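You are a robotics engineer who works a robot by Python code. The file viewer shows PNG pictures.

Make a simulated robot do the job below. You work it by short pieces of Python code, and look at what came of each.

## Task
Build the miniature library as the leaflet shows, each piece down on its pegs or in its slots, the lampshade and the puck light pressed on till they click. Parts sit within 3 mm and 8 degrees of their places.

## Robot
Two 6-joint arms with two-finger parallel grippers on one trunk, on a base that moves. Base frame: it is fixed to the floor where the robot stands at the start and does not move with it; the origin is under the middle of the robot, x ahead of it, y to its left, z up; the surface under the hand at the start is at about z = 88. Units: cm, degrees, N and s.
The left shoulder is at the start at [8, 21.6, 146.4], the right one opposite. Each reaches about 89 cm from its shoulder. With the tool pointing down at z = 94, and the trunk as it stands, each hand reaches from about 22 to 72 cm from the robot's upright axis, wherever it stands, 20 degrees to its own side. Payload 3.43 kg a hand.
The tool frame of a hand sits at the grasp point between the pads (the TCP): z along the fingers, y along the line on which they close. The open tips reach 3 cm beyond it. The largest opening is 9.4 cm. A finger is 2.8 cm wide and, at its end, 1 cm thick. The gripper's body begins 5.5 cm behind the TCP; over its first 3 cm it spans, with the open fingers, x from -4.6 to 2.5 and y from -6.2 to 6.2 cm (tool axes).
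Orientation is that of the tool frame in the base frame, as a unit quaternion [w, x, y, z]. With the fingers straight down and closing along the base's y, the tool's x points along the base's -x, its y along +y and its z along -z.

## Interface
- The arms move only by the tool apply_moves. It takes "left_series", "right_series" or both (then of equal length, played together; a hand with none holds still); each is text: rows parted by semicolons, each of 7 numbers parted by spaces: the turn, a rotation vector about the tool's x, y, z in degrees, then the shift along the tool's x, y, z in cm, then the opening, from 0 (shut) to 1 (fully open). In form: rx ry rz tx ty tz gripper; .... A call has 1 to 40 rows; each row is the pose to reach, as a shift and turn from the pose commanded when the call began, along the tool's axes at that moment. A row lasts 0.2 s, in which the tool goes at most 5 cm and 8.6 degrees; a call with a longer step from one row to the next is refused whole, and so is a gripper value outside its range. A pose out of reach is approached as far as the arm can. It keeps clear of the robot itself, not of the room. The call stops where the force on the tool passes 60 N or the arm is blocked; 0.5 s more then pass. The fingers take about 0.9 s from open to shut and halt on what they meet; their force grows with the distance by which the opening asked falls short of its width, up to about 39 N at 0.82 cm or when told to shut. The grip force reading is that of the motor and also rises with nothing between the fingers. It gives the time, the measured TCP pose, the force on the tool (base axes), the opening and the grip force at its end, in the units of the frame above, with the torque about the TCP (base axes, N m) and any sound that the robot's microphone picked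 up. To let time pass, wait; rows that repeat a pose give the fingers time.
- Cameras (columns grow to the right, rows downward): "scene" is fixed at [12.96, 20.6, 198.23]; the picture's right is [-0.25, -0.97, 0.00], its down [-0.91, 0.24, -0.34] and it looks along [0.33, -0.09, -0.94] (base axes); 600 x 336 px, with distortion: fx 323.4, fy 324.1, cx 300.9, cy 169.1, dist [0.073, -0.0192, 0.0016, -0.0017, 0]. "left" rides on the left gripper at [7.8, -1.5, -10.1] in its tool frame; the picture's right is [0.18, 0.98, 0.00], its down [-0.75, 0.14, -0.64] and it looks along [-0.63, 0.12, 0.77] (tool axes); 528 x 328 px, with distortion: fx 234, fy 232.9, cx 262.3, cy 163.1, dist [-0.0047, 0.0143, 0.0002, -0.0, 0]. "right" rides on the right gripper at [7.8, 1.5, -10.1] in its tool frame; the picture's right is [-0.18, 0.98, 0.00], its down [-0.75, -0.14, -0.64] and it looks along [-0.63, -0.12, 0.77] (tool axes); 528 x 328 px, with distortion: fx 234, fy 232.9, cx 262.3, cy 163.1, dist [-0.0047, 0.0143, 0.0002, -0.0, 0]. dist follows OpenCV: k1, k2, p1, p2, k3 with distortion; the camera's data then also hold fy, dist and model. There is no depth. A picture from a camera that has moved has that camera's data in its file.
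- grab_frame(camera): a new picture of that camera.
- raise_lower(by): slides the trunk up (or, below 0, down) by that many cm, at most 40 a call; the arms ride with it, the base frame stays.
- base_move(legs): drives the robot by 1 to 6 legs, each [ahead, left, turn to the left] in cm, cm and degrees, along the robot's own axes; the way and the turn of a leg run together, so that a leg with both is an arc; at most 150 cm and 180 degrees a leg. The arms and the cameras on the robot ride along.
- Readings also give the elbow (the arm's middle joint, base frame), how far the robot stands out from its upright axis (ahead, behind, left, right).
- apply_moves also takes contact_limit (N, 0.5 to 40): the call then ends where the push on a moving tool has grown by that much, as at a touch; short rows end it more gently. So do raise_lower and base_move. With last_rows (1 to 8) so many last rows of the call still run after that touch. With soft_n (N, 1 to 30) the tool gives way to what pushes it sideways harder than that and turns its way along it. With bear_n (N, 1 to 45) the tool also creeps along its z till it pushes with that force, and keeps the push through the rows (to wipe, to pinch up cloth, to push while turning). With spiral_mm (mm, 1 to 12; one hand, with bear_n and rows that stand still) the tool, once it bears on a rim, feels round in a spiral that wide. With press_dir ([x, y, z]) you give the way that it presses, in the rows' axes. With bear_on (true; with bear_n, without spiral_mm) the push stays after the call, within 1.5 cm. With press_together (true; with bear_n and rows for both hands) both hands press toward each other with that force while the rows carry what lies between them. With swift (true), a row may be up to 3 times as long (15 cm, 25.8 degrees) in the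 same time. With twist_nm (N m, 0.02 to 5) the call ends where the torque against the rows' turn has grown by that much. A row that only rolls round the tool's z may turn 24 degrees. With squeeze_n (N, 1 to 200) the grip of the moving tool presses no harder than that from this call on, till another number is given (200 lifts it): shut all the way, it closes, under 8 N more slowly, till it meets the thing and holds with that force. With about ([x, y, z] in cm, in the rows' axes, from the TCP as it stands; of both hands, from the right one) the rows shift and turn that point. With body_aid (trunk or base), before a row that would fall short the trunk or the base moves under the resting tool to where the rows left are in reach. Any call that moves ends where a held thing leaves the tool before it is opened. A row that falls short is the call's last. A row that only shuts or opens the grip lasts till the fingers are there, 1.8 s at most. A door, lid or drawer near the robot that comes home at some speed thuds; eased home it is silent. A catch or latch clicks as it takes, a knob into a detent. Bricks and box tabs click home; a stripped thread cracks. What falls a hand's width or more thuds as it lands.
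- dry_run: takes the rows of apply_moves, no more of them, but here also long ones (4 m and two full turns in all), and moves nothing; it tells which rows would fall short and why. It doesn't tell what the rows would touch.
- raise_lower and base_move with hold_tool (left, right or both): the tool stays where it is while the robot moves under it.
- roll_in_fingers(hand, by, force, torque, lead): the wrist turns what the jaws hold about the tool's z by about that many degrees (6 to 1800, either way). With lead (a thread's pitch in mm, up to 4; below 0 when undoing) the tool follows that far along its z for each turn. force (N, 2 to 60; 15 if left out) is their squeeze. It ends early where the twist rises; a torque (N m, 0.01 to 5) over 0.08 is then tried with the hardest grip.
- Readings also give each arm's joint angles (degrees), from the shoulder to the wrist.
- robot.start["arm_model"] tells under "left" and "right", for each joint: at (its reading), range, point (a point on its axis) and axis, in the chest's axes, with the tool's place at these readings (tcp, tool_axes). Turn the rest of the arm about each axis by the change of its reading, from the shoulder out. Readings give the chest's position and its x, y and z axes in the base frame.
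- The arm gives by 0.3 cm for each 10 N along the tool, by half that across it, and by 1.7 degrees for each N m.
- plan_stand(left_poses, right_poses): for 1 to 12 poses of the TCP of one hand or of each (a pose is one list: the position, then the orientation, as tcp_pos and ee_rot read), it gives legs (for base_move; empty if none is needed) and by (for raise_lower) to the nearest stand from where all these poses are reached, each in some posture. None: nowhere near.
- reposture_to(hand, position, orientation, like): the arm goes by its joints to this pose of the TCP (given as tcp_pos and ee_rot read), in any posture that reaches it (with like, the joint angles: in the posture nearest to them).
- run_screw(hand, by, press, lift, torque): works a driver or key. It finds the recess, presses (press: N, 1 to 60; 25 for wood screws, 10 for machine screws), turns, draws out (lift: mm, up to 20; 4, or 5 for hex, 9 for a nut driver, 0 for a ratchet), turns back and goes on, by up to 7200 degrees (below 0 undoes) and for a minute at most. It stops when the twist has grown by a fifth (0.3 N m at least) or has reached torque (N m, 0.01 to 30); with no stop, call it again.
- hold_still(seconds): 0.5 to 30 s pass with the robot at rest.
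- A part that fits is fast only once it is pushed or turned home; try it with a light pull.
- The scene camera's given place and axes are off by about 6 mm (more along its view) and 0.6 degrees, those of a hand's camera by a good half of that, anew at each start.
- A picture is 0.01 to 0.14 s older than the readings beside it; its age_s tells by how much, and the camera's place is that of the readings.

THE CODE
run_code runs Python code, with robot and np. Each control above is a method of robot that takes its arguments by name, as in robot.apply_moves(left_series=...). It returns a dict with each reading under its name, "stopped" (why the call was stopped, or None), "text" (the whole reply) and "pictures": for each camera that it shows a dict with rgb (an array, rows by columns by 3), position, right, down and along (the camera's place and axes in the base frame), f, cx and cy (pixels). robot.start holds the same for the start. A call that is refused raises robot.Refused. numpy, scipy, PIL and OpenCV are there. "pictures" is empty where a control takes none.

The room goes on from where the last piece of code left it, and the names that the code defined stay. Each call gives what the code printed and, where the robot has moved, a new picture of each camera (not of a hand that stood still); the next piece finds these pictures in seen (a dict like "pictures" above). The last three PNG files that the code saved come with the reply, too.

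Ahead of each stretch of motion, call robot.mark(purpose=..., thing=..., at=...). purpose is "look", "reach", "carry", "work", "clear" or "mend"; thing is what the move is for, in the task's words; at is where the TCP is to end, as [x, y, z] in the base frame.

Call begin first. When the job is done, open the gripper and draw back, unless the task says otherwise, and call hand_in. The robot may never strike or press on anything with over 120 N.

Request:
begin()

```text
The code runs in /workdir/runs/start0.
clock: 0.0
left_tcp_pos: [27.63, 27.52, 100.02]
left_ee_rot: [0.001, 0.0, 1.0, 0.0]
left_contact_force: [-0.3, -0.7, 0.5]
left_wrist_torque: [-0.01, 0.02, 0.02]
left_gripper_width: 9.41
left_grip_force: 0.0
left_joint angles: [17.0, -22.1, 0.0, 135.3, 0.0, -113.2, -16.9]
left_elbow: [-1.67, 18.9, 111.36]
right_tcp_pos: [50.6, -3.42, 100.03]
right_ee_rot: [0.0, 0.0, 1.0, 0.0]
right_contact_force: [0.0, -0.5, -0.2]
right_wrist_torque: [0.03, -0.03, 0.02]
right_gripper_width: 9.37
right_grip_force: 0.1
right_joint angles: [-23.2, 18.7, 0.0, 91.1, 0.0, -109.8, 23.2]
right_elbow: [21.89, -15.79, 113.21]
trunk travel left (down, up): [-79.5, 4.5]
robot x, y, heading: [0.11, -0.34, 0.1]
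stands out: [55.5, 33.2, 33.7, 30.7]
chest position: [-0.01, 0.0, 146.38]
chest axes: [[1.0, 0.0, -0.0002], [0.0, 1.0, 0.0], [0.0002, 0.0, 1.0]]
at 0 s; pictures: scene, right, left
```

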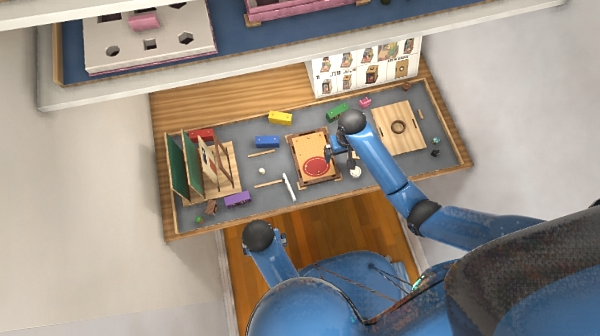

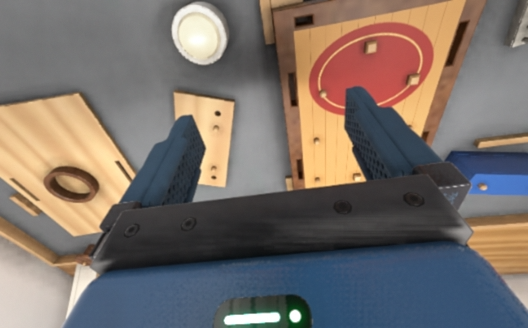

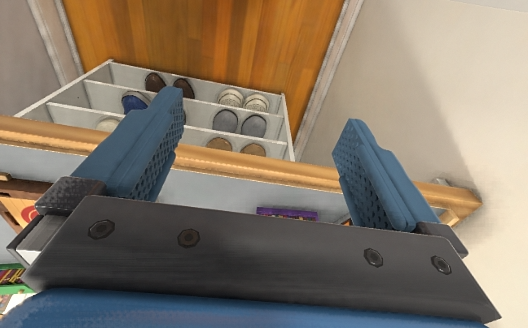

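```python
import numpy as np, cv2, os
from PIL import Image
print(robot.start.keys())
print({k:(v if k not in('pictures','text') else None) for k,v in robot.start.items()})
for k,p in robot.start['pictures'].items():
    print(k,{a:b for a,b in p.items() if a!='rgb'})
def up(rgb,name,box=None,s=3):
    im=Image.fromarray(rgb)
    if box: im=im.crop(box)
    im=im.resize((im.width*s,im.height*s),Image.LANCZOS); im.save(name)
sc=robot.start['pictures']['scene']['rgb']
up(sc,'a.png',(150,30,480,250),5)
up(sc,'b.png',(295,30,435,110),10)
print(os.listdir('.'))
```

```text
dict_keys(['stopped', 'text', 'clock', 'left_tcp_pos', 'left_ee_rot', 'left_contact_force', 'left_wrist_torque', 'left_gripper_width', 'left_grip_force', 'left_joint angles', 'left_elbow', 'right_tcp_pos', 'right_ee_rot', 'right_contact_force', 'right_wrist_torque', 'right_gripper_width', 'right_grip_force', 'right_joint angles', 'right_elbow', 'trunk travel left (down, up)', 'robot x, y, heading', 'stands out', 'chest position', 'chest axes', 'pictures', 'arm_model'])
{'stopped': None, 'text': None, 'clock': 0.0, 'left_tcp_pos': [27.63, 27.52, 100.02], 'left_ee_rot': [0.001, 0.0, 1.0, 0.0], 'left_contact_force': [-0.3, -0.7, 0.5], 'left_wrist_torque': [-0.01, 0.02, 0.02], 'left_gripper_width': 9.41, 'left_grip_force': 0.0, 'left_joint angles': [17.0, -22.1, 0.0, 135.3, 0.0, -113.2, -16.9], 'left_elbow': [-1.67, 18.9, 111.36], 'right_tcp_pos': [50.6, -3.42, 100.03], 'right_ee_rot': [0.0, 0.0, 1.0, 0.0], 'right_contact_force': [0.0, -0.5, -0.2], 'right_wrist_torque': [0.03, -0.03, 0.02], 'right_gripper_width': 9.37, 'right_grip_force': 0.1, 'right_joint angles': [-23.2, 18.7, 0.0, 91.1, 0.0, -109.8, 23.2], 'right_elbow': [21.89, -15.79, 113.21], 'trunk travel left (down, up)': [-79.5, 4.5], 'robot x, y, heading':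 [0.11, -0.34, 0.1], 'stands out': [55.5, 33.2, 33.7, 30.7], 'chest position': [-0.01, 0.0, 146.38], 'chest axes': [[1.0, 0.0, -0.0002], [0.0, 1.0, 0.0], [0.0002, 0.0, 1.0]], 'pictures': None, 'arm_model': {'left': {'at': [16.99, -22.09, 0.0, 135.3, 0.02, -113.16, -16.94], 'range': [[-107.0, 107.0], [-66.0, 124.0], [0.0, 0.0], [2.0, 147.0], [-164.0, 164.0], [-115.0, 115.0], [-172.0, 172.0]], 'point': [[7.98, 21.56, 10.21], [7.98, 21.56, 0.02], [4.07, 20.36, -10.05], [-1.77, 18.58, -34.95], [8.56, 21.73, -34.35], [27.53, 27.53, -25.83], [27.54, 27.53, -32.83]], 'axis': [[-0.0002, 0.0, 1.0], [0.2922, -0.9564, 0.0], [0.0, 0.0, 0.0], [0.2922, -0.9564, 0.0], [-0.8789, -0.2685, -0.3943], [0.2921, -0.9564, 0.0004], [-0.0011, 0.0, 1.0]], 'slides': [False, False, False, False, False, False, False], 'tcp': [27.56, 27.53, -46.33], 'tool_axes': [[-1.0, -0.0007, -0.0011], [-0.0007, 1.0, 0.0], [0.0011, 0.0, -1.0]]}, 'right': {'at': [-23.16, 18.72, 0.0, 91.09, 0.0, -109.8, 23.17], 'range': [[-107.0, 107.0], [-66.0, 124.0], [0.0, 0.0], [2.0, 147.0], [-164.0, 164.0], [-115.0, 115.0], [-172.0, 172.0]], 'point': [[7.98, -21.57, 10.21], [7.98, -21.57, 0.02], [11.19, -20.2, -10.28], [21.9, -15.61, -33.12], [31.84, -11.36, -33.15], [50.52, -3.37, -25.83], [50.52, -3.37, -32.83]], 'axis': [[0.0002, 0.0, -1.0], [0.3934, -0.9194, 0.0], [0.0, 0.0, 0.0], [0.3934, -0.9194, 0.0], [0.865, 0.3701, 0.339], [0.3933, -0.9194, 0.0001], [0.0002, 0.0, -1.0]], 'slides': [False, False, False, False, False, False, False], 'tcp': [50.52, -3.37, -46.33], 'tool_axes': [[-1.0, 0.0001, -0.0002], [0.0001, 1.0, 0.0], [0.0002, 0.0, -1.0]]}}}
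scene {'position': array([ 12.96,  20.6 , 198.23]), 'right': array([-0.2516, -0.9678,  0.    ]), 'down': array([-0.9087,  0.2362, -0.3442]), 'along': array([ 0.3332, -0.0866, -0.9389]), 'f': 323.4, 'cx': 300.9, 'cy': 169.1, 'fy': 324.1, 'dist': array([ 0.073 , -0.0192,  0.0016, -0.0017,  0.    ]), 'model': 'radial', 'age_s': 0.119}
right {'position': array([ 42.64,  -2.01, 110.07]), 'right': array([ 1.832e-01,  9.831e-01, -1.000e-04]), 'down': array([ 0.7539, -0.1403,  0.6419]), 'along': array([ 0.631 , -0.1177, -0.7668]), 'f': 234.0, 'cx': 262.3, 'cy': 163.1, 'fy': 232.9, 'dist': array([-0.0047,  0.0143,  0.0002, -0.    ,  0.    ]), 'model': 'radial', 'age_s': 0.042}
left {'position': array([ 19.81,  26.09, 109.89]), 'right': array([-0.1852,  0.9827, -0.0017]), 'down': array([0.7533, 0.1431, 0.642 ]), 'along': array([ 0.631 ,  0.1176, -0.7667]), 'f': 234.0, 'cx': 262.3, 'cy': 163.1, 'fy': 232.9, 'dist': array([-0.0047,  0.0143,  0.0002, -0.    ,  0.    ]), 'model': 'radial', 'age_s': 0.043}
['now.json', '.link', '.new', 'a.png', '.mark', '.shown', 'printed.txt', 'pics', 'b.png']
at 0 s; pictures: a.png, b.png
```

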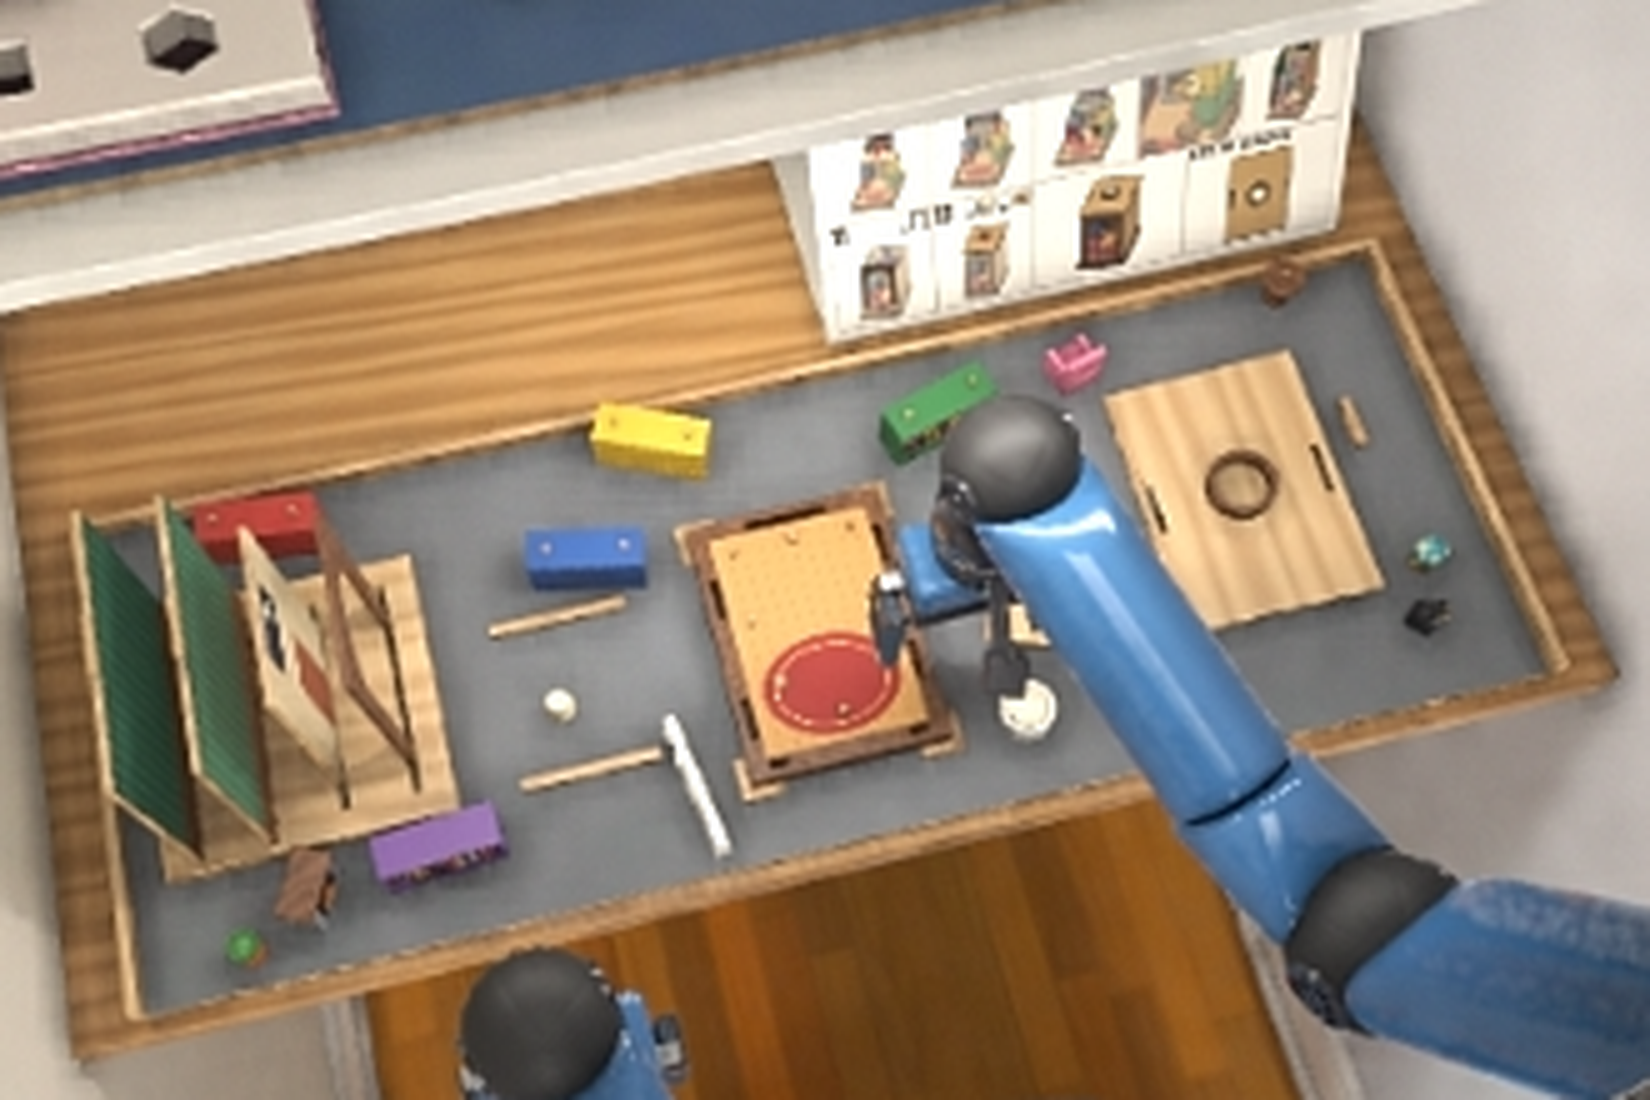

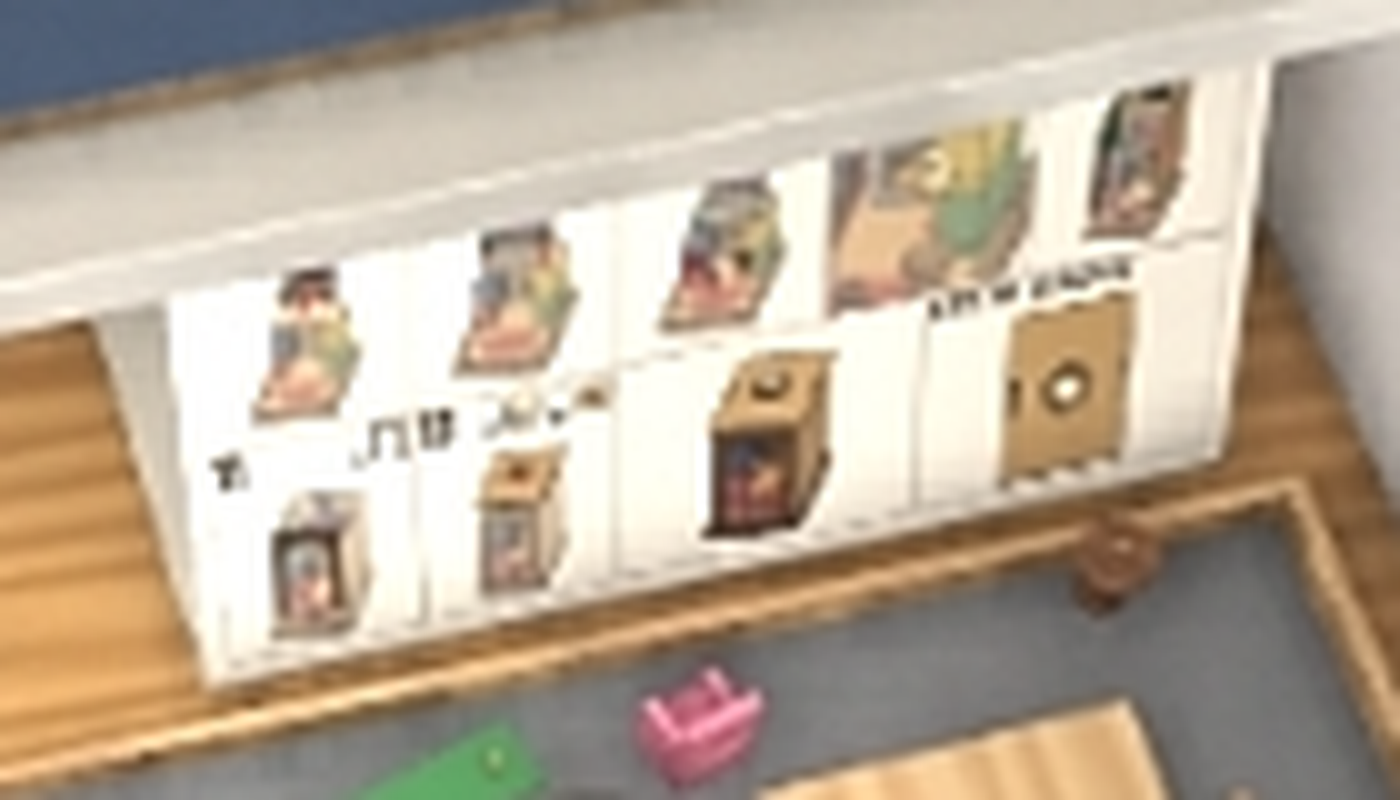

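```python
from scipy.spatial.transform import Rotation as Rot
def K(p): return np.array([[p['f'],0,p['cx']],[0,p.get('fy',p['f']),p['cy']],[0,0,1.]])
def Rc(p): return np.array([p['right'],p['down'],p['along']],float).T
def ray(p,u,v):
    n=cv2.undistortPoints(np.array([[[u,v]]],float),K(p),np.array(p['dist'],float))[0,0]
    d=Rc(p)@np.array([n[0],n[1],1.]); return d/np.linalg.norm(d)
def bp(p,u,v,z):
    d=ray(p,u,v); o=np.array(p['position'],float); return o+d*(z-o[2])/d[2]
def proj(p,X):
    X=np.atleast_2d(np.array(X,float)); Y=(X-np.array(p['position']))@Rc(p)
    uv,_=cv2.projectPoints(Y,np.zeros(3),np.zeros(3),K(p),np.array(p['dist'],float)); return uv[:,0]
def tri(obs):
    A=np.zeros((3,3));b=np.zeros(3)
    for p,u,v in obs:
        d=ray(p,u,v);M=np.eye(3)-np.outer(d,d);A+=M;b+=M@np.array(p['position'])
    X=np.linalg.solve(A,b)
    return X,[np.round(proj(p,X)[0]-[u,v],1) for p,u,v in obs]
def ortho(p,z,xr,yr,ppc=20):
    # image: up=+x, left=+y
    xs=np.arange(xr[1],xr[0],-1/ppc); ys=np.arange(yr[1],yr[0],-1/ppc)
    Xg,Yg=np.meshgrid(xs,ys,indexing='ij')
    P=np.stack([Xg.ravel(),Yg.ravel(),np.full(Xg.size,z)],1)
    uv=proj(p,P).reshape(len(xs),len(ys),2).astype(np.float32)
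    return cv2.remap(np.ascontiguousarray(p['rgb']),uv[...,0],uv[...,1],cv2.INTER_CUBIC)
def ortho_save(p,z,xr,yr,name,ppc=20,step=5,grid=True):
    im=ortho(p,z,xr,yr,ppc).copy()
    ov=im.copy()
    for x in np.arange(np.ceil(xr[0]/step)*step,xr[1],step):
        r=int(round((xr[1]-x)*ppc)); cv2.line(ov,(0,r),(im.shape[1] if grid else 10,r),(0,255,255),1); cv2.putText(im,'%g'%x,(2,r-2),0,0.45,(255,255,0),1);cv2.putText(ov,'%g'%x,(2,r-2),0,0.45,(255,255,0),1)
    for y in np.arange(np.ceil(yr[0]/step)*step,yr[1],step):
        c=int(round((yr[1]-y)*ppc)); cv2.line(ov,(c,0),(c,im.shape[0] if grid else 10),(0,255,255),1); cv2.putText(im,'%g'%y,(c+2,12),0,0.45,(255,255,0),1);cv2.putText(ov,'%g'%y,(c+2,12),0,0.45,(255,255,0),1)
    im=cv2.addWeighted(im,0.7,ov,0.3,0)
    Image.fromarray(im).save(name)
S0=robot.start['pictures']['scene']; R0=robot.start['pictures']['right']; L0=robot.start['pictures']['left']
# average several scene frames to lower noise
fr=[robot.grab_frame(camera='scene')['pictures']['scene']['rgb'].astype(float) for i in range(6)]
S0a=dict(S0); S0a['rgb']=np.mean(fr,0).round().astype(np.uint8)
ortho_save(S0a,88,(28,90),(-55,55),'a.png',ppc=16)
up(R0['rgb'],'b.png',None,3)
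up(L0['rgb'],'c.png',None,3)
```

```text
at 0 s; pictures: a.png, b.png, c.png
```

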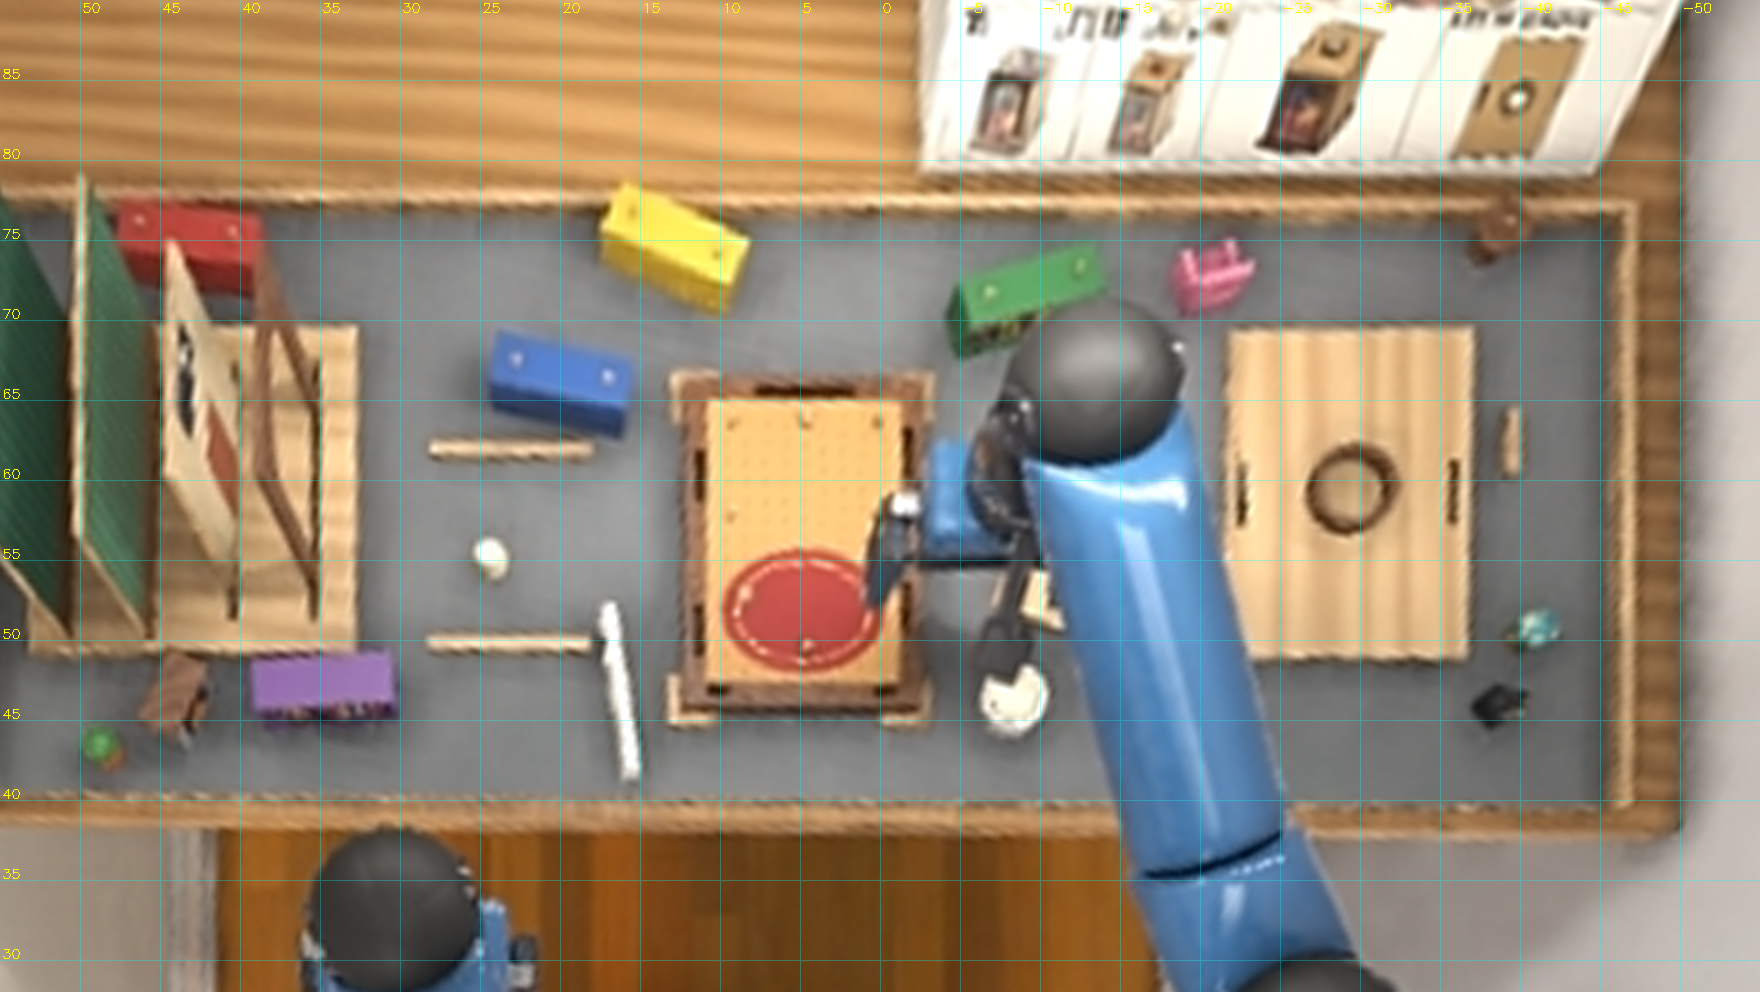

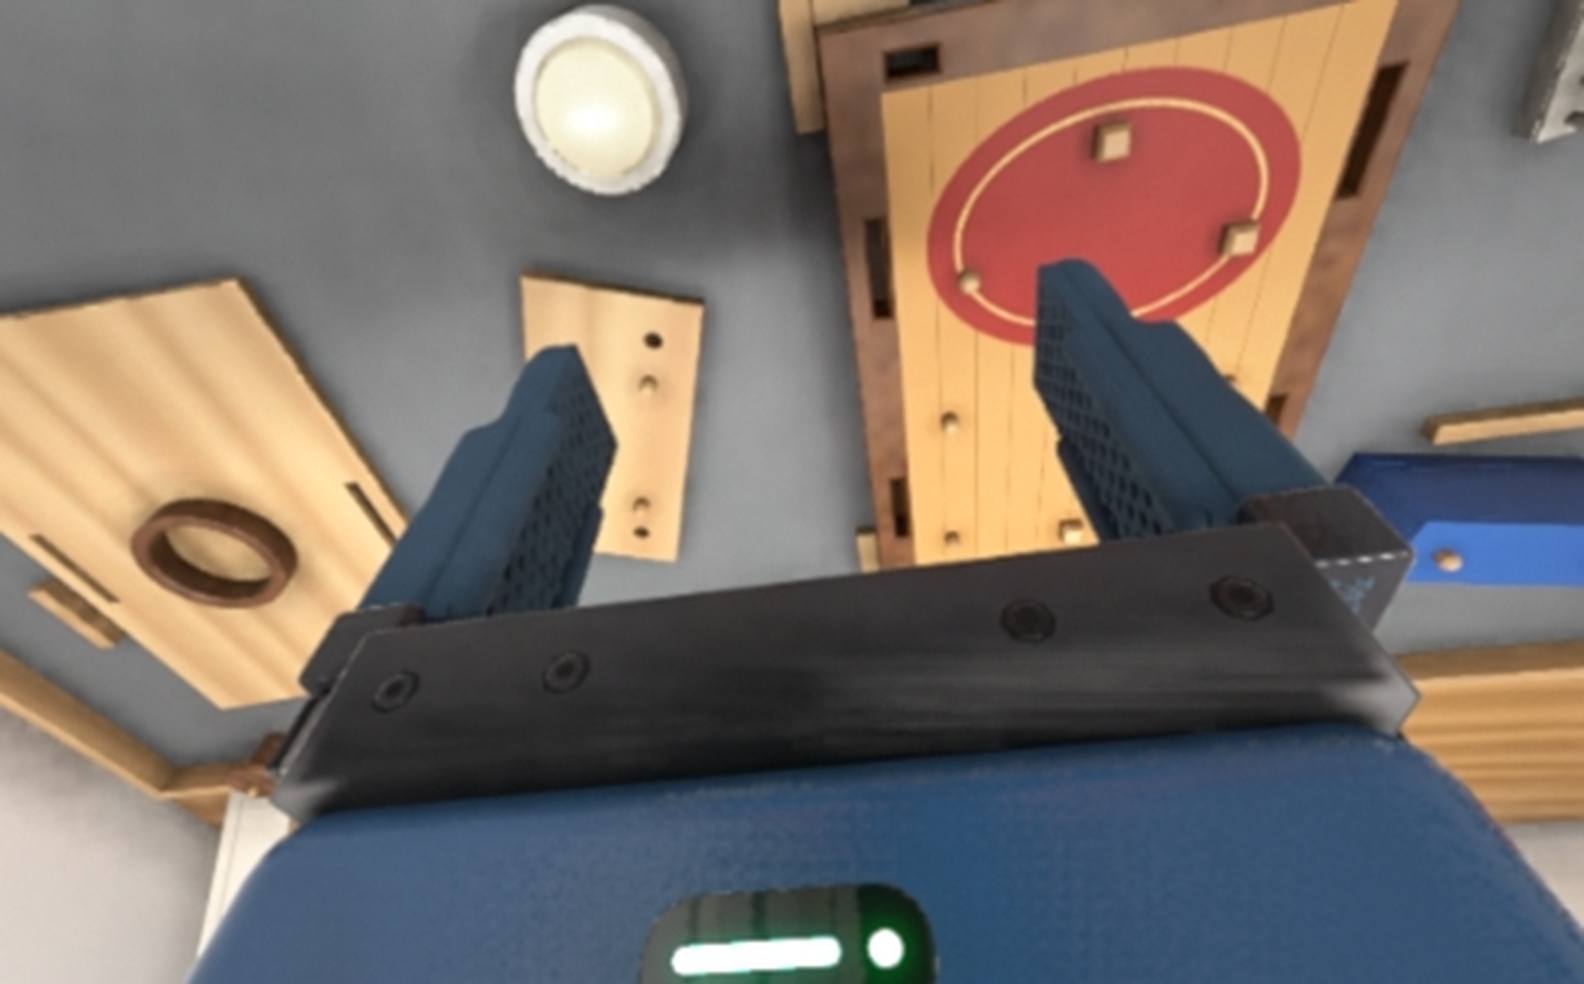

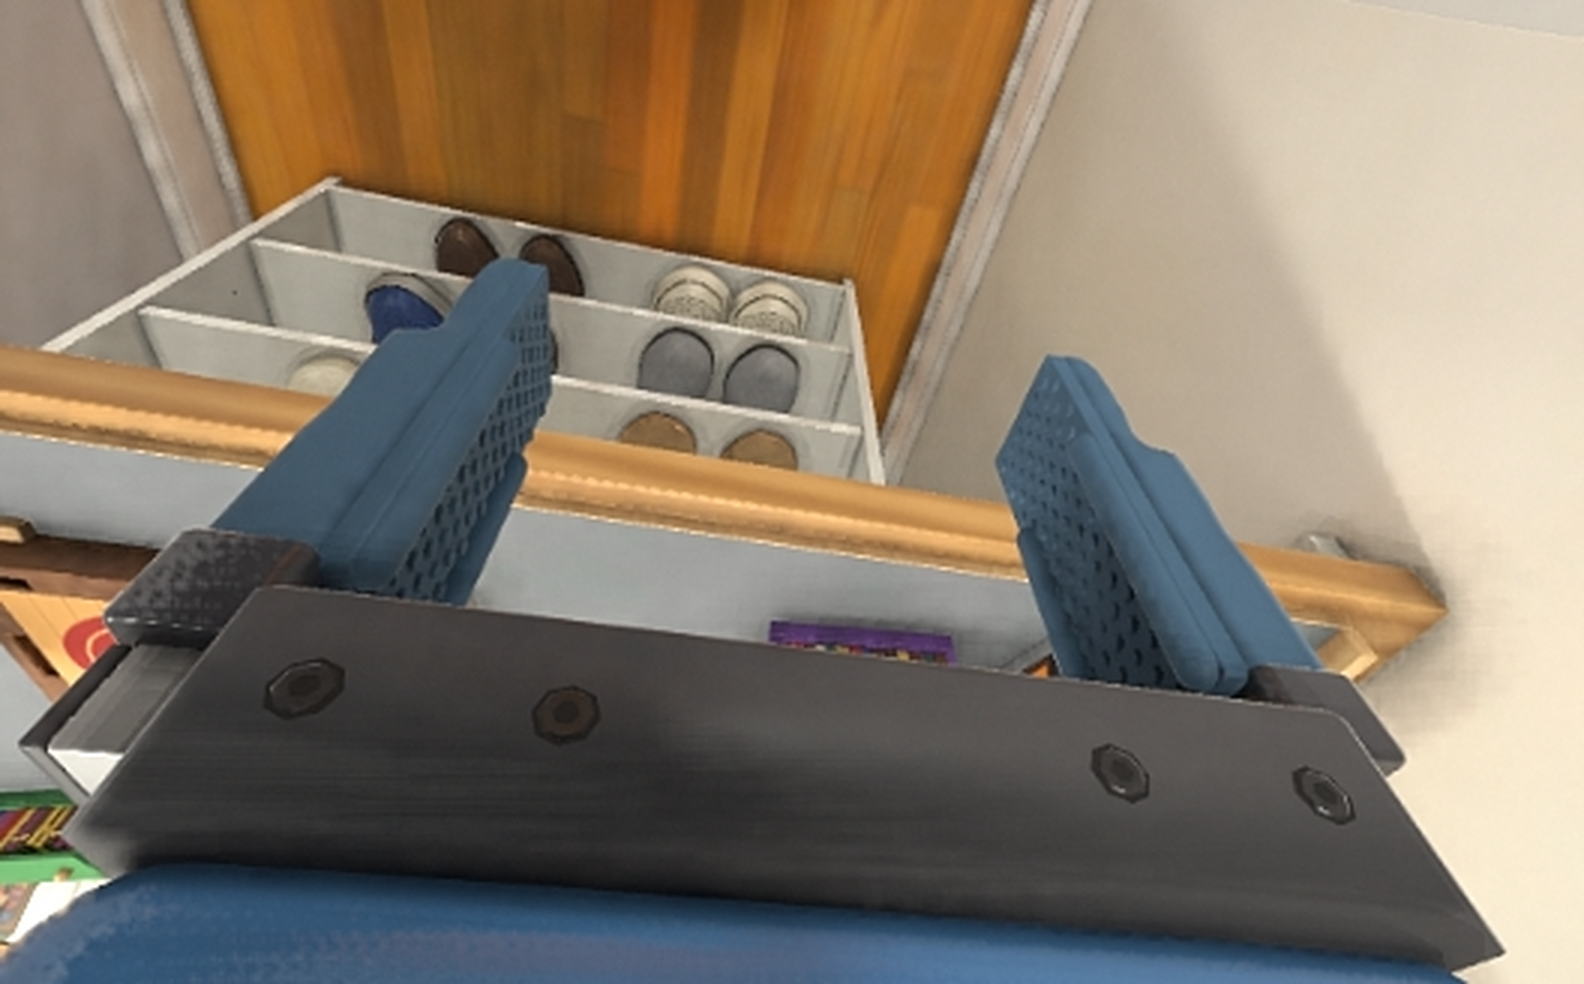

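```python
up(S0a['rgb'],'a.png',None,3)
for z in (120,130,140,150):
    print(z,bp(S0,38,108,z).round(1),bp(S0,300,62,z).round(1),bp(S0,560,4,z).round(1))
print(bp(S0,150,93,88),bp(S0,165,242,88),bp(S0,474,165,88))
for x in (80,83,86,89):
    for uv in [(311.5,60),(422,36)]:
        d=ray(S0,*uv);o=S0['position'];print(x,(o+d*(x-o[0])/d[0]).round(1))
```

```text
120 [ 75.   76.4 120. ] [ 72.9   5.3 120. ] [ 72.3 -75.5 120. ]
130 [ 67.1  69.3 130. ] [ 65.2   7.2 130. ] [ 64.7 -63.3 130. ]
140 [ 59.1  62.1 140. ] [ 57.5   9.2 140. ] [ 57.1 -51.  140. ]
150 [ 51.2  55.  150. ] [ 49.9  11.2 150. ] [ 49.6 -38.7 150. ]
[97.37705411 59.30110555 88.        ] [38.63826921 60.24525972 88.        ] [ 38.01008046 -50.11337793  88.        ]
80 [ 80.   -0.4 110.4]
80 [ 80.  -38.8 110. ]
83 [ 83.   -1.4 106.5]
83 [ 83.  -41.5 106. ]
86 [ 86.   -2.3 102.6]
86 [ 86.  -44.1 102.1]
89 [89.  -3.3 98.6]
89 [ 89.  -46.8  98.1]
at 0 s; pictures: a.png
```

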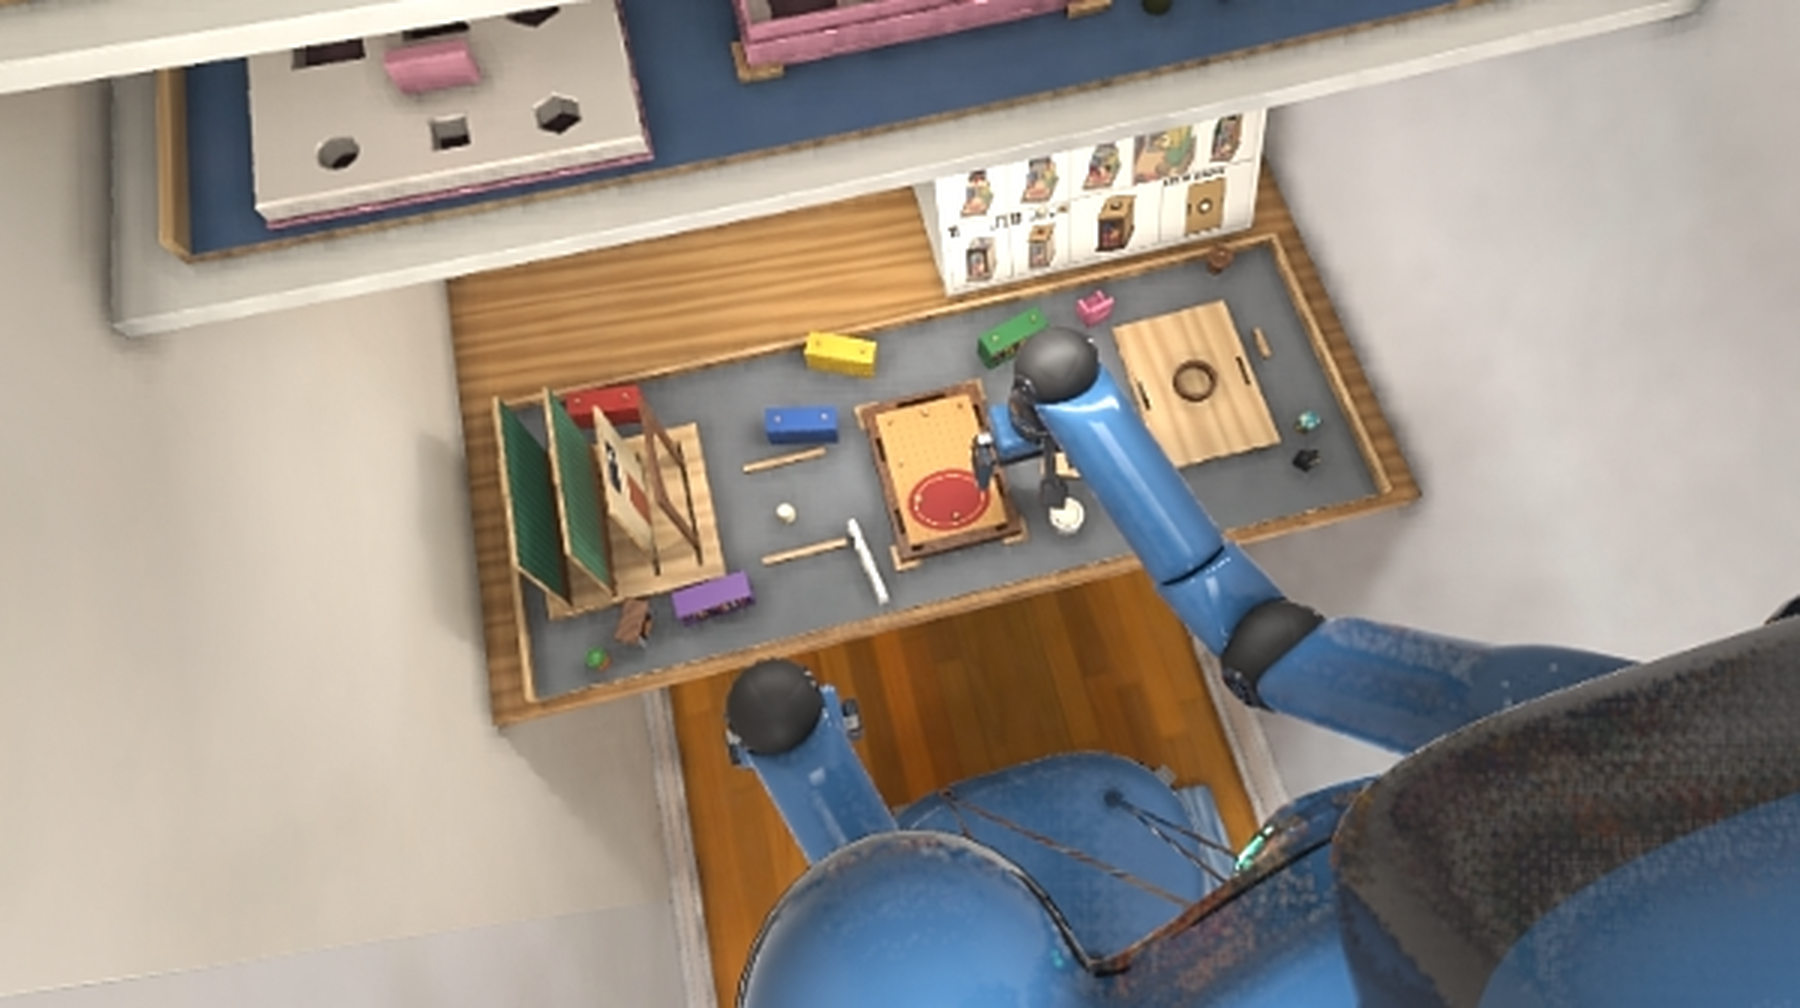

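```python
from scipy.spatial.transform import Slerp
ST={'last':robot.start}
def q2R(q): return Rot.from_quat([q[1],q[2],q[3],q[0]])
def R2q(R): q=R.as_quat(); return [q[3],q[0],q[1],q[2]]
RD=Rot.from_matrix(np.diag([-1.,1,-1]))
def ori(yaw=0,pitch=0,roll=0):
    # yaw about base z; pitch>0: fingers lean toward the yawed +x; roll about yawed x
    return Rot.from_euler('z',yaw,degrees=True)*Rot.from_euler('x',roll,degrees=True)*Rot.from_euler('y',-pitch,degrees=True)*RD
CMD={h:[np.array(robot.start[h+'_tcp_pos'],float),q2R(robot.start[h+'_ee_rot']),1.0] for h in('left','right')}
CMD['left'][0]=np.array([27.58,27.53,100.03]);CMD['left'][1]=RD
CMD['right'][0]=np.array([50.56,-3.40,100.03]);CMD['right'][1]=RD
def meas(h,r=None):
    r=r or ST['last']; return np.array(r[h+'_tcp_pos'],float),q2R(r[h+'_ee_rot'])
def sync(h):
    p,R=meas(h); CMD[h][0]=p; CMD[h][1]=R
def plan(h,wps,v=4.0,w=7.5,blend=2.5,start=None,ramp=True):
    # wps: list of (pos or None,R or None,grip or None) -> list of (p,R,g) rows on a rounded path
    P=[list(start or CMD[h])]
    for p,R,g in wps:
        P.append([P[-1][0] if p is None else np.array(p,float),P[-1][1] if R is None else R,P[-1][2] if g is None else g])
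    T=[0]
    for a,b in zip(P[:-1],P[1:]):
        T.append(T[-1]+max(np.linalg.norm(b[0]-a[0])/v,np.degrees((a[1].inv()*b[1]).magnitude())/w,1e-3))
    T=np.array(T); sl=Slerp(T,Rot.concatenate([x[1] for x in P])); PP=np.array([x[0] for x in P]); G=np.array([x[2] for x in P])
    lin=lambda t:np.array([np.interp(t,T,PP[:,k]) for k in range(3)])
    def pos(t):
        for i in range(1,len(T)-1):
            b=min(blend/v,0.5*(T[i]-T[i-1]),0.5*(T[i+1]-T[i]))
            if b>0 and abs(t-T[i])<b:
                s=(t-T[i]+b)/(2*b); return (1-s)**2*lin(T[i]-b)+2*s*(1-s)*PP[i]+s*s*lin(T[i]+b)
        return lin(t)
    tot=T[-1]
    n=1
    while True:
        sp=np.array([min(1,(i+0.7)/2.2,(n-i-0.4)/2.4) for i in range(n)]) if ramp else np.ones(n)
        if sp.sum()>=tot: break
        n+=1
    ts=np.minimum(np.cumsum(sp)/sp.sum()*tot,tot)
    return [(pos(t),sl(t),float(np.interp(t,T,G))) for t in ts]
def ser(h,rows):
    p0,R0_,_=CMD[h]; out=[]
    for p,R,g in rows:
        rv=(R0_.inv()*R).as_rotvec(degrees=True); t=R0_.inv().apply(p-p0)
        out.append(' '.join('%.4f'%x for x in [*rv,*t,min(1,max(0,g))]))
    return '; '.join(out)
def show(r,hs=('left','right')):
    for h in hs:
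        p,R=meas(h,r); z=R.apply([0,0,1]); y=R.apply([0,1,0])
        print(h,'tcp',p.round(2),'z',z.round(3),'yaw %.1f'%np.degrees(np.arctan2(-y[0],y[1])),'F',r[h+'_contact_force'],'T',r[h+'_wrist_torque'],'w',r[h+'_gripper_width'],'gf',r[h+'_grip_force'],'J',r[h+'_joint angles'])
    ex=[l for l in r['text'].split('\n') if not any(l.startswith(k) for k in('left_','right_','trunk travel','robot x','stands out','chest','clock'))]
    print('t',r['clock'],'chest',r['chest position'],'stopped:',r['stopped'],ex)
def run(rows,quiet=False,**kw):
    # rows: dict hand->rows
    n=max(len(x) for x in rows.values())
    rows={h:x+[x[-1]]*(n-len(x)) for h,x in rows.items()}
    for i in range(0,n,40):
        part={h:x[i:i+40] for h,x in rows.items()}
        r=robot.apply_moves(**{h+'_series':ser(h,x) for h,x in part.items()},**kw); ST['last']=r
        for h,x in part.items():
            CMD[h]=[x[-1][0].copy(),x[-1][1],x[-1][2]]
            if r['stopped'] or 'bear_n' in kw or 'soft_n' in kw: sync(h)
        if r['stopped']: break
    if not quiet or r['stopped']: show(r,list(rows))
    return r
def go(h,wps,v=4.0,w=7.5,blend=2.5,hold=0,**kw):
    rows=plan(h,wps,v,w,blend); rows+= [rows[-1]]*hold
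    return run({h:rows},**kw)
def dry(h,wps,**kw):
    rows=plan(h,wps,**kw)
    if len(rows)>40: rows=rows[::2]+[rows[-1]]
    r=robot.dry_run(**{h+'_series':ser(h,rows)}); print(r['text'][:900])
def snap(cam,n=4):
    ps=[robot.grab_frame(camera=cam)['pictures'][cam] for i in range(n)]
    p=dict(ps[-1]); p['rgb']=np.mean([x['rgb'].astype(float) for x in ps],0).round().astype(np.uint8); return p
def upr(p,name,box=None,s=3):
    # hand camera picture turned upright (180 deg)
    im=Image.fromarray(p['rgb'])
    if box: im=im.crop(box)
    im.resize((im.width*s,im.height*s),Image.LANCZOS).rotate(180).save(name)
wp=[((66,-21.5,111),ori(0,68),1)]
dry('right',wp)
```

```text
every row is in reach
at 0 s; pictures: scene
```

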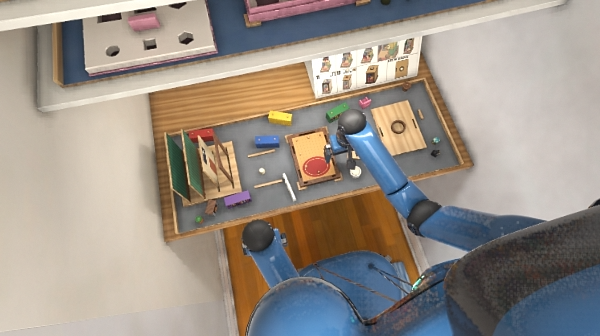

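```python
robot.mark(purpose='look',thing='leaflet',at=[66,-21.5,111])
go('right',wp)
P1=snap('right'); upr(P1,'a.png'); S1=snap('scene',6)
ortho_save(S1,88,(36,82),(-50,10),'b.png',ppc=24)
```

```text
right tcp [ 66.16 -21.46 110.91] z [ 0.927  0.003 -0.375] yaw 0.2 F [0.7, -0.8, 0.1] T [0.01, 0.03, 0.03] w 9.37 gf 0.1 J [-0.1, 7.0, 0.0, 103.9, 0.0, -42.9, 0.0]
t 2.9 chest [-0.01, -0.01, 146.38] stopped: None ["right joints allow a turn about the tool's z of: [170.0, -170.0]"]
at 3 s; pictures: scene, right, a.png, b.png
```

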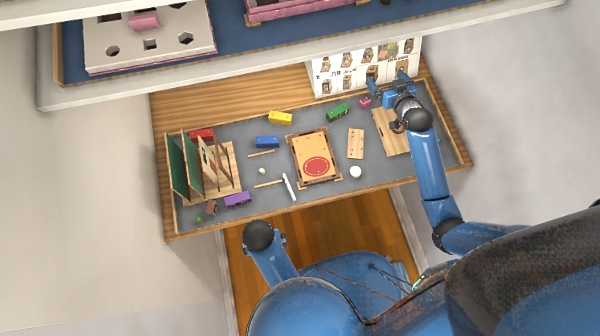

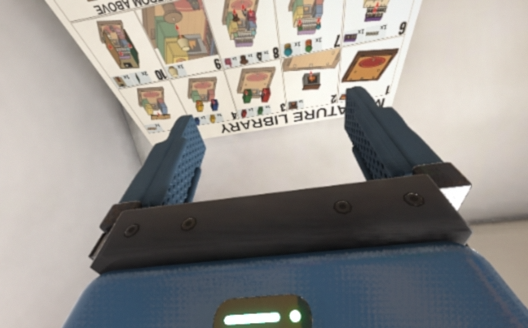

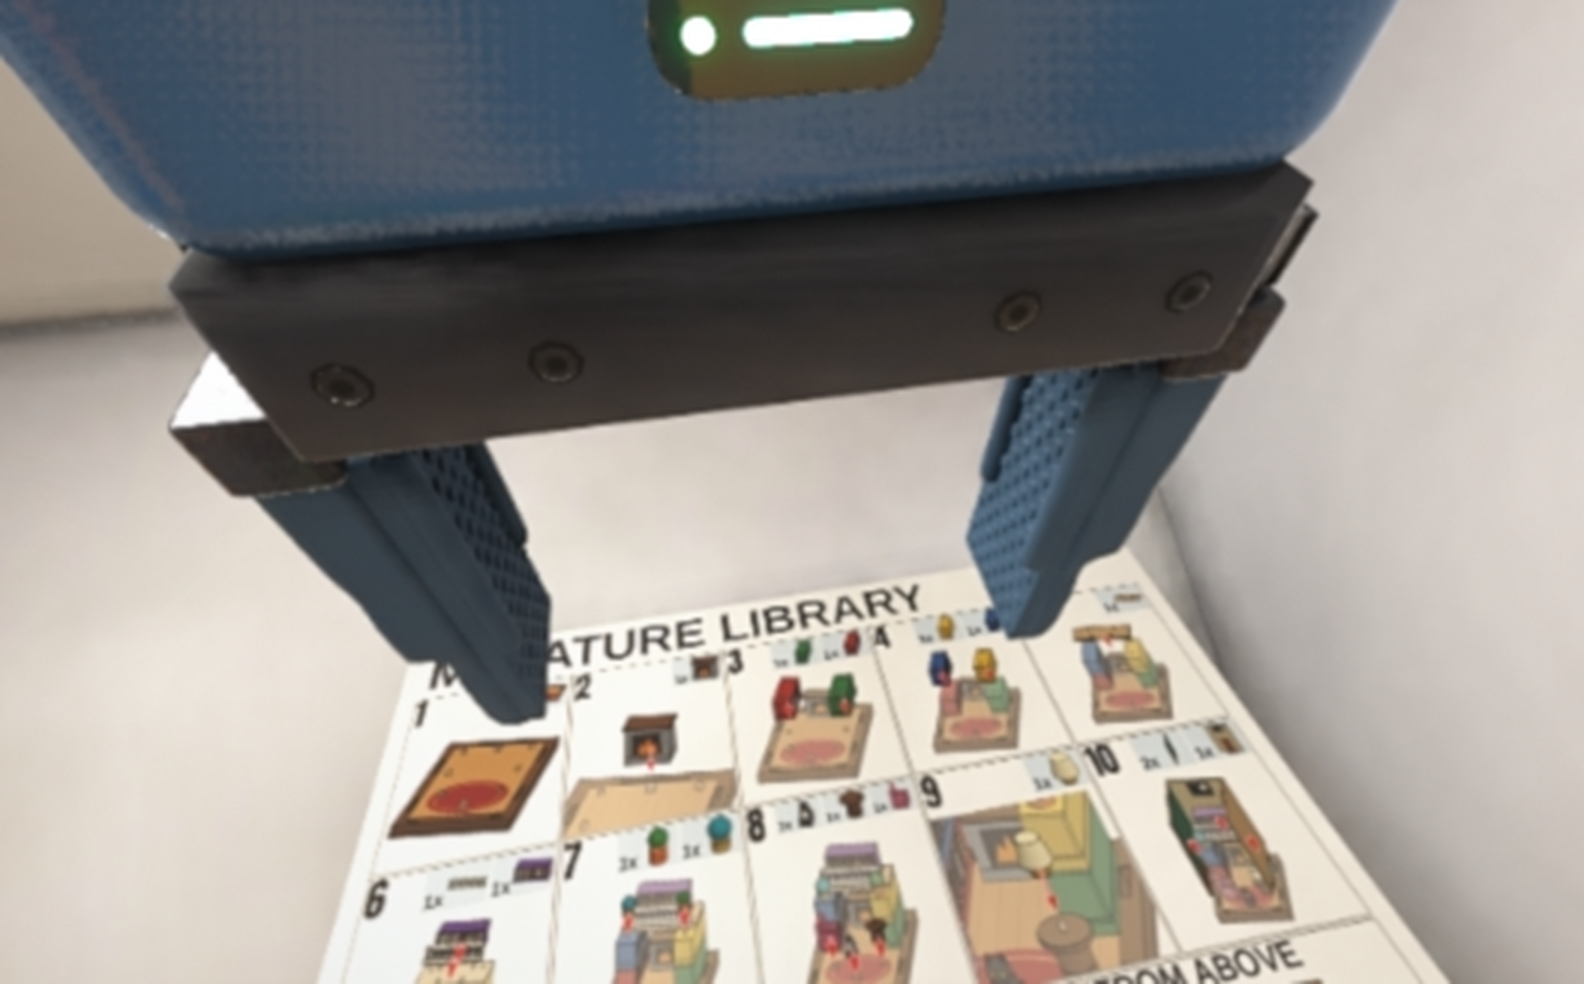

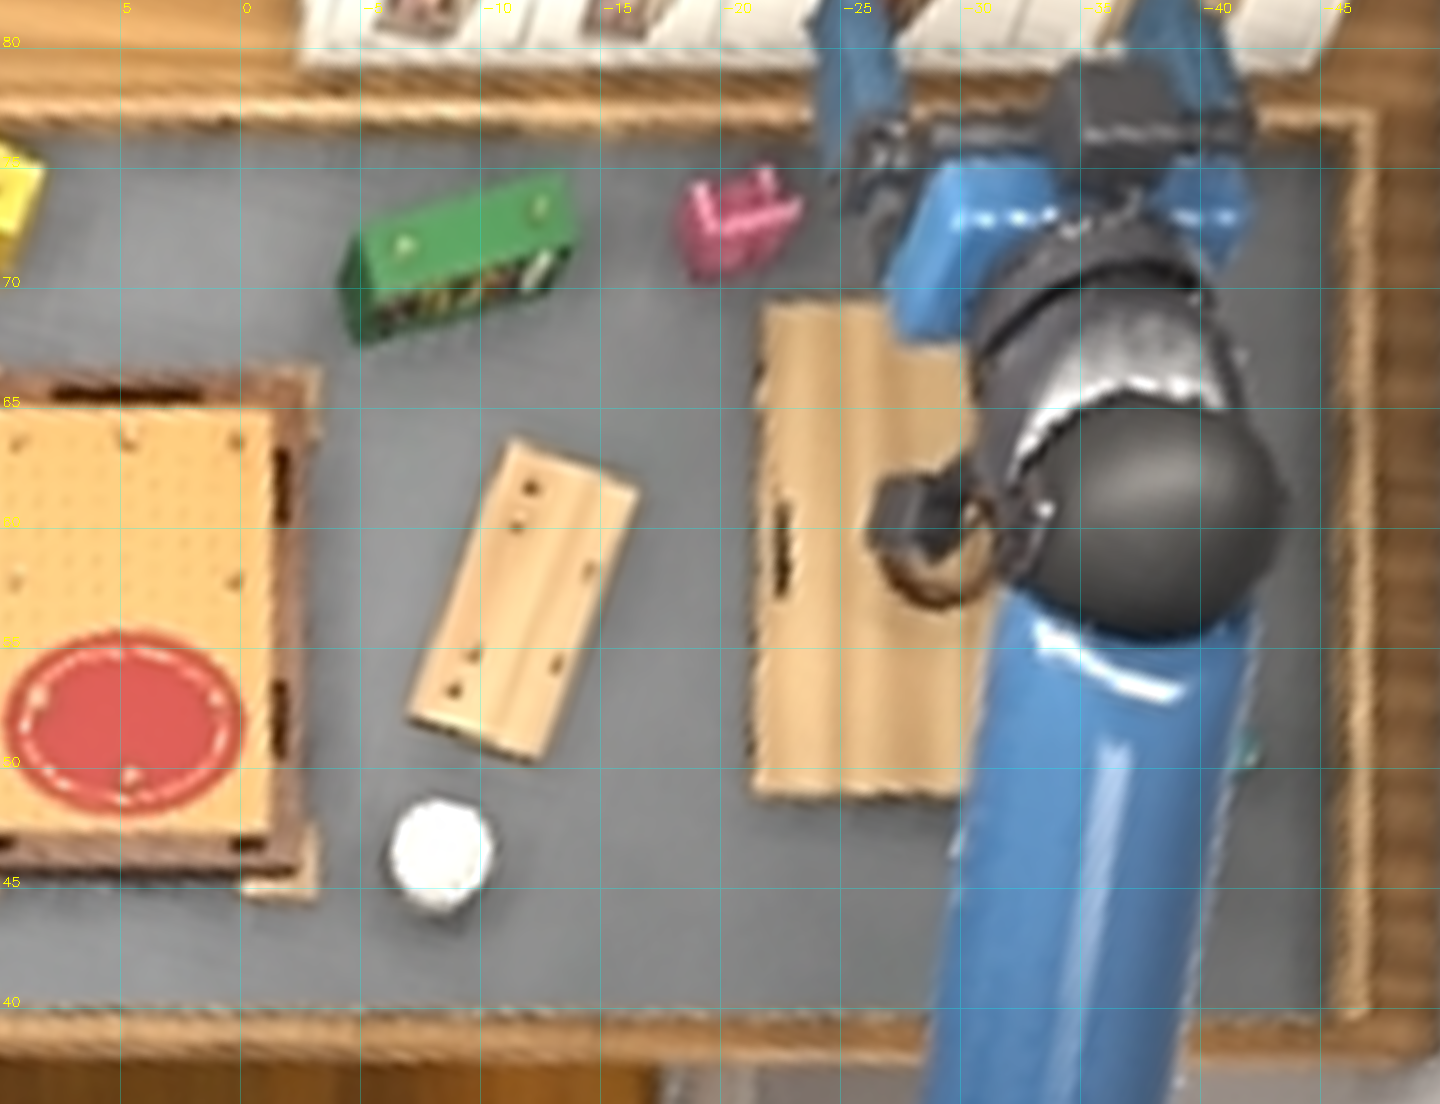

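```python
def uvr(X,Y,s=3,box=(0,0,528,328)): return box[2]-(X+0.5)/s-0.5+0.0, box[3]-(Y+0.5)/s-0.5+0.0
def bpa(p,u,v,ax,val):
    d=ray(p,u,v); o=np.array(p['position'],float); return o+d*(val-o[ax])/d[ax]
print(P1['position'])
for X,Y,y in[(1125,548,-44.5),(1447,984,-44.5),(410,665,-2.5),(318,984,-2.5)]:
    print(bpa(P1,*uvr(X,Y),1,y).round(1))
def plane_view(p,o,ex,ey,W,H,ppc):
    a,b=np.meshgrid(np.arange(0,W,1/ppc),np.arange(0,H,1/ppc))
    P=np.array(o)+a.ravel()[:,None]*np.array(ex)+b.ravel()[:,None]*np.array(ey)
    uv=proj(p,P).reshape(*a.shape,2).astype(np.float32)
    return cv2.remap(np.ascontiguousarray(p['rgb']),uv[...,0],uv[...,1],cv2.INTER_LANCZOS4)
top=bpa(P1,*uvr(1125,548),1,-44.5); ey=np.array([79.3,0,88])-top*[1,0,1]; print(np.linalg.norm(ey)); ey/=np.linalg.norm(ey)
LO=np.array([top[0],-1.5,top[2]]); LEY=ey
Image.fromarray(plane_view(P1,LO,[0,-1,0],LEY,44,24,40)).save('a.png')
```

```text
[ 53.84 -20.02 107.58]
[ 94.4 -44.5 113.8]
[ 83.3 -44.5  94.1]
[ 94.5  -2.5 113.7]
[ 86.8  -2.5 101. ]
29.938325750711897
at 3 s; pictures: a.png
```

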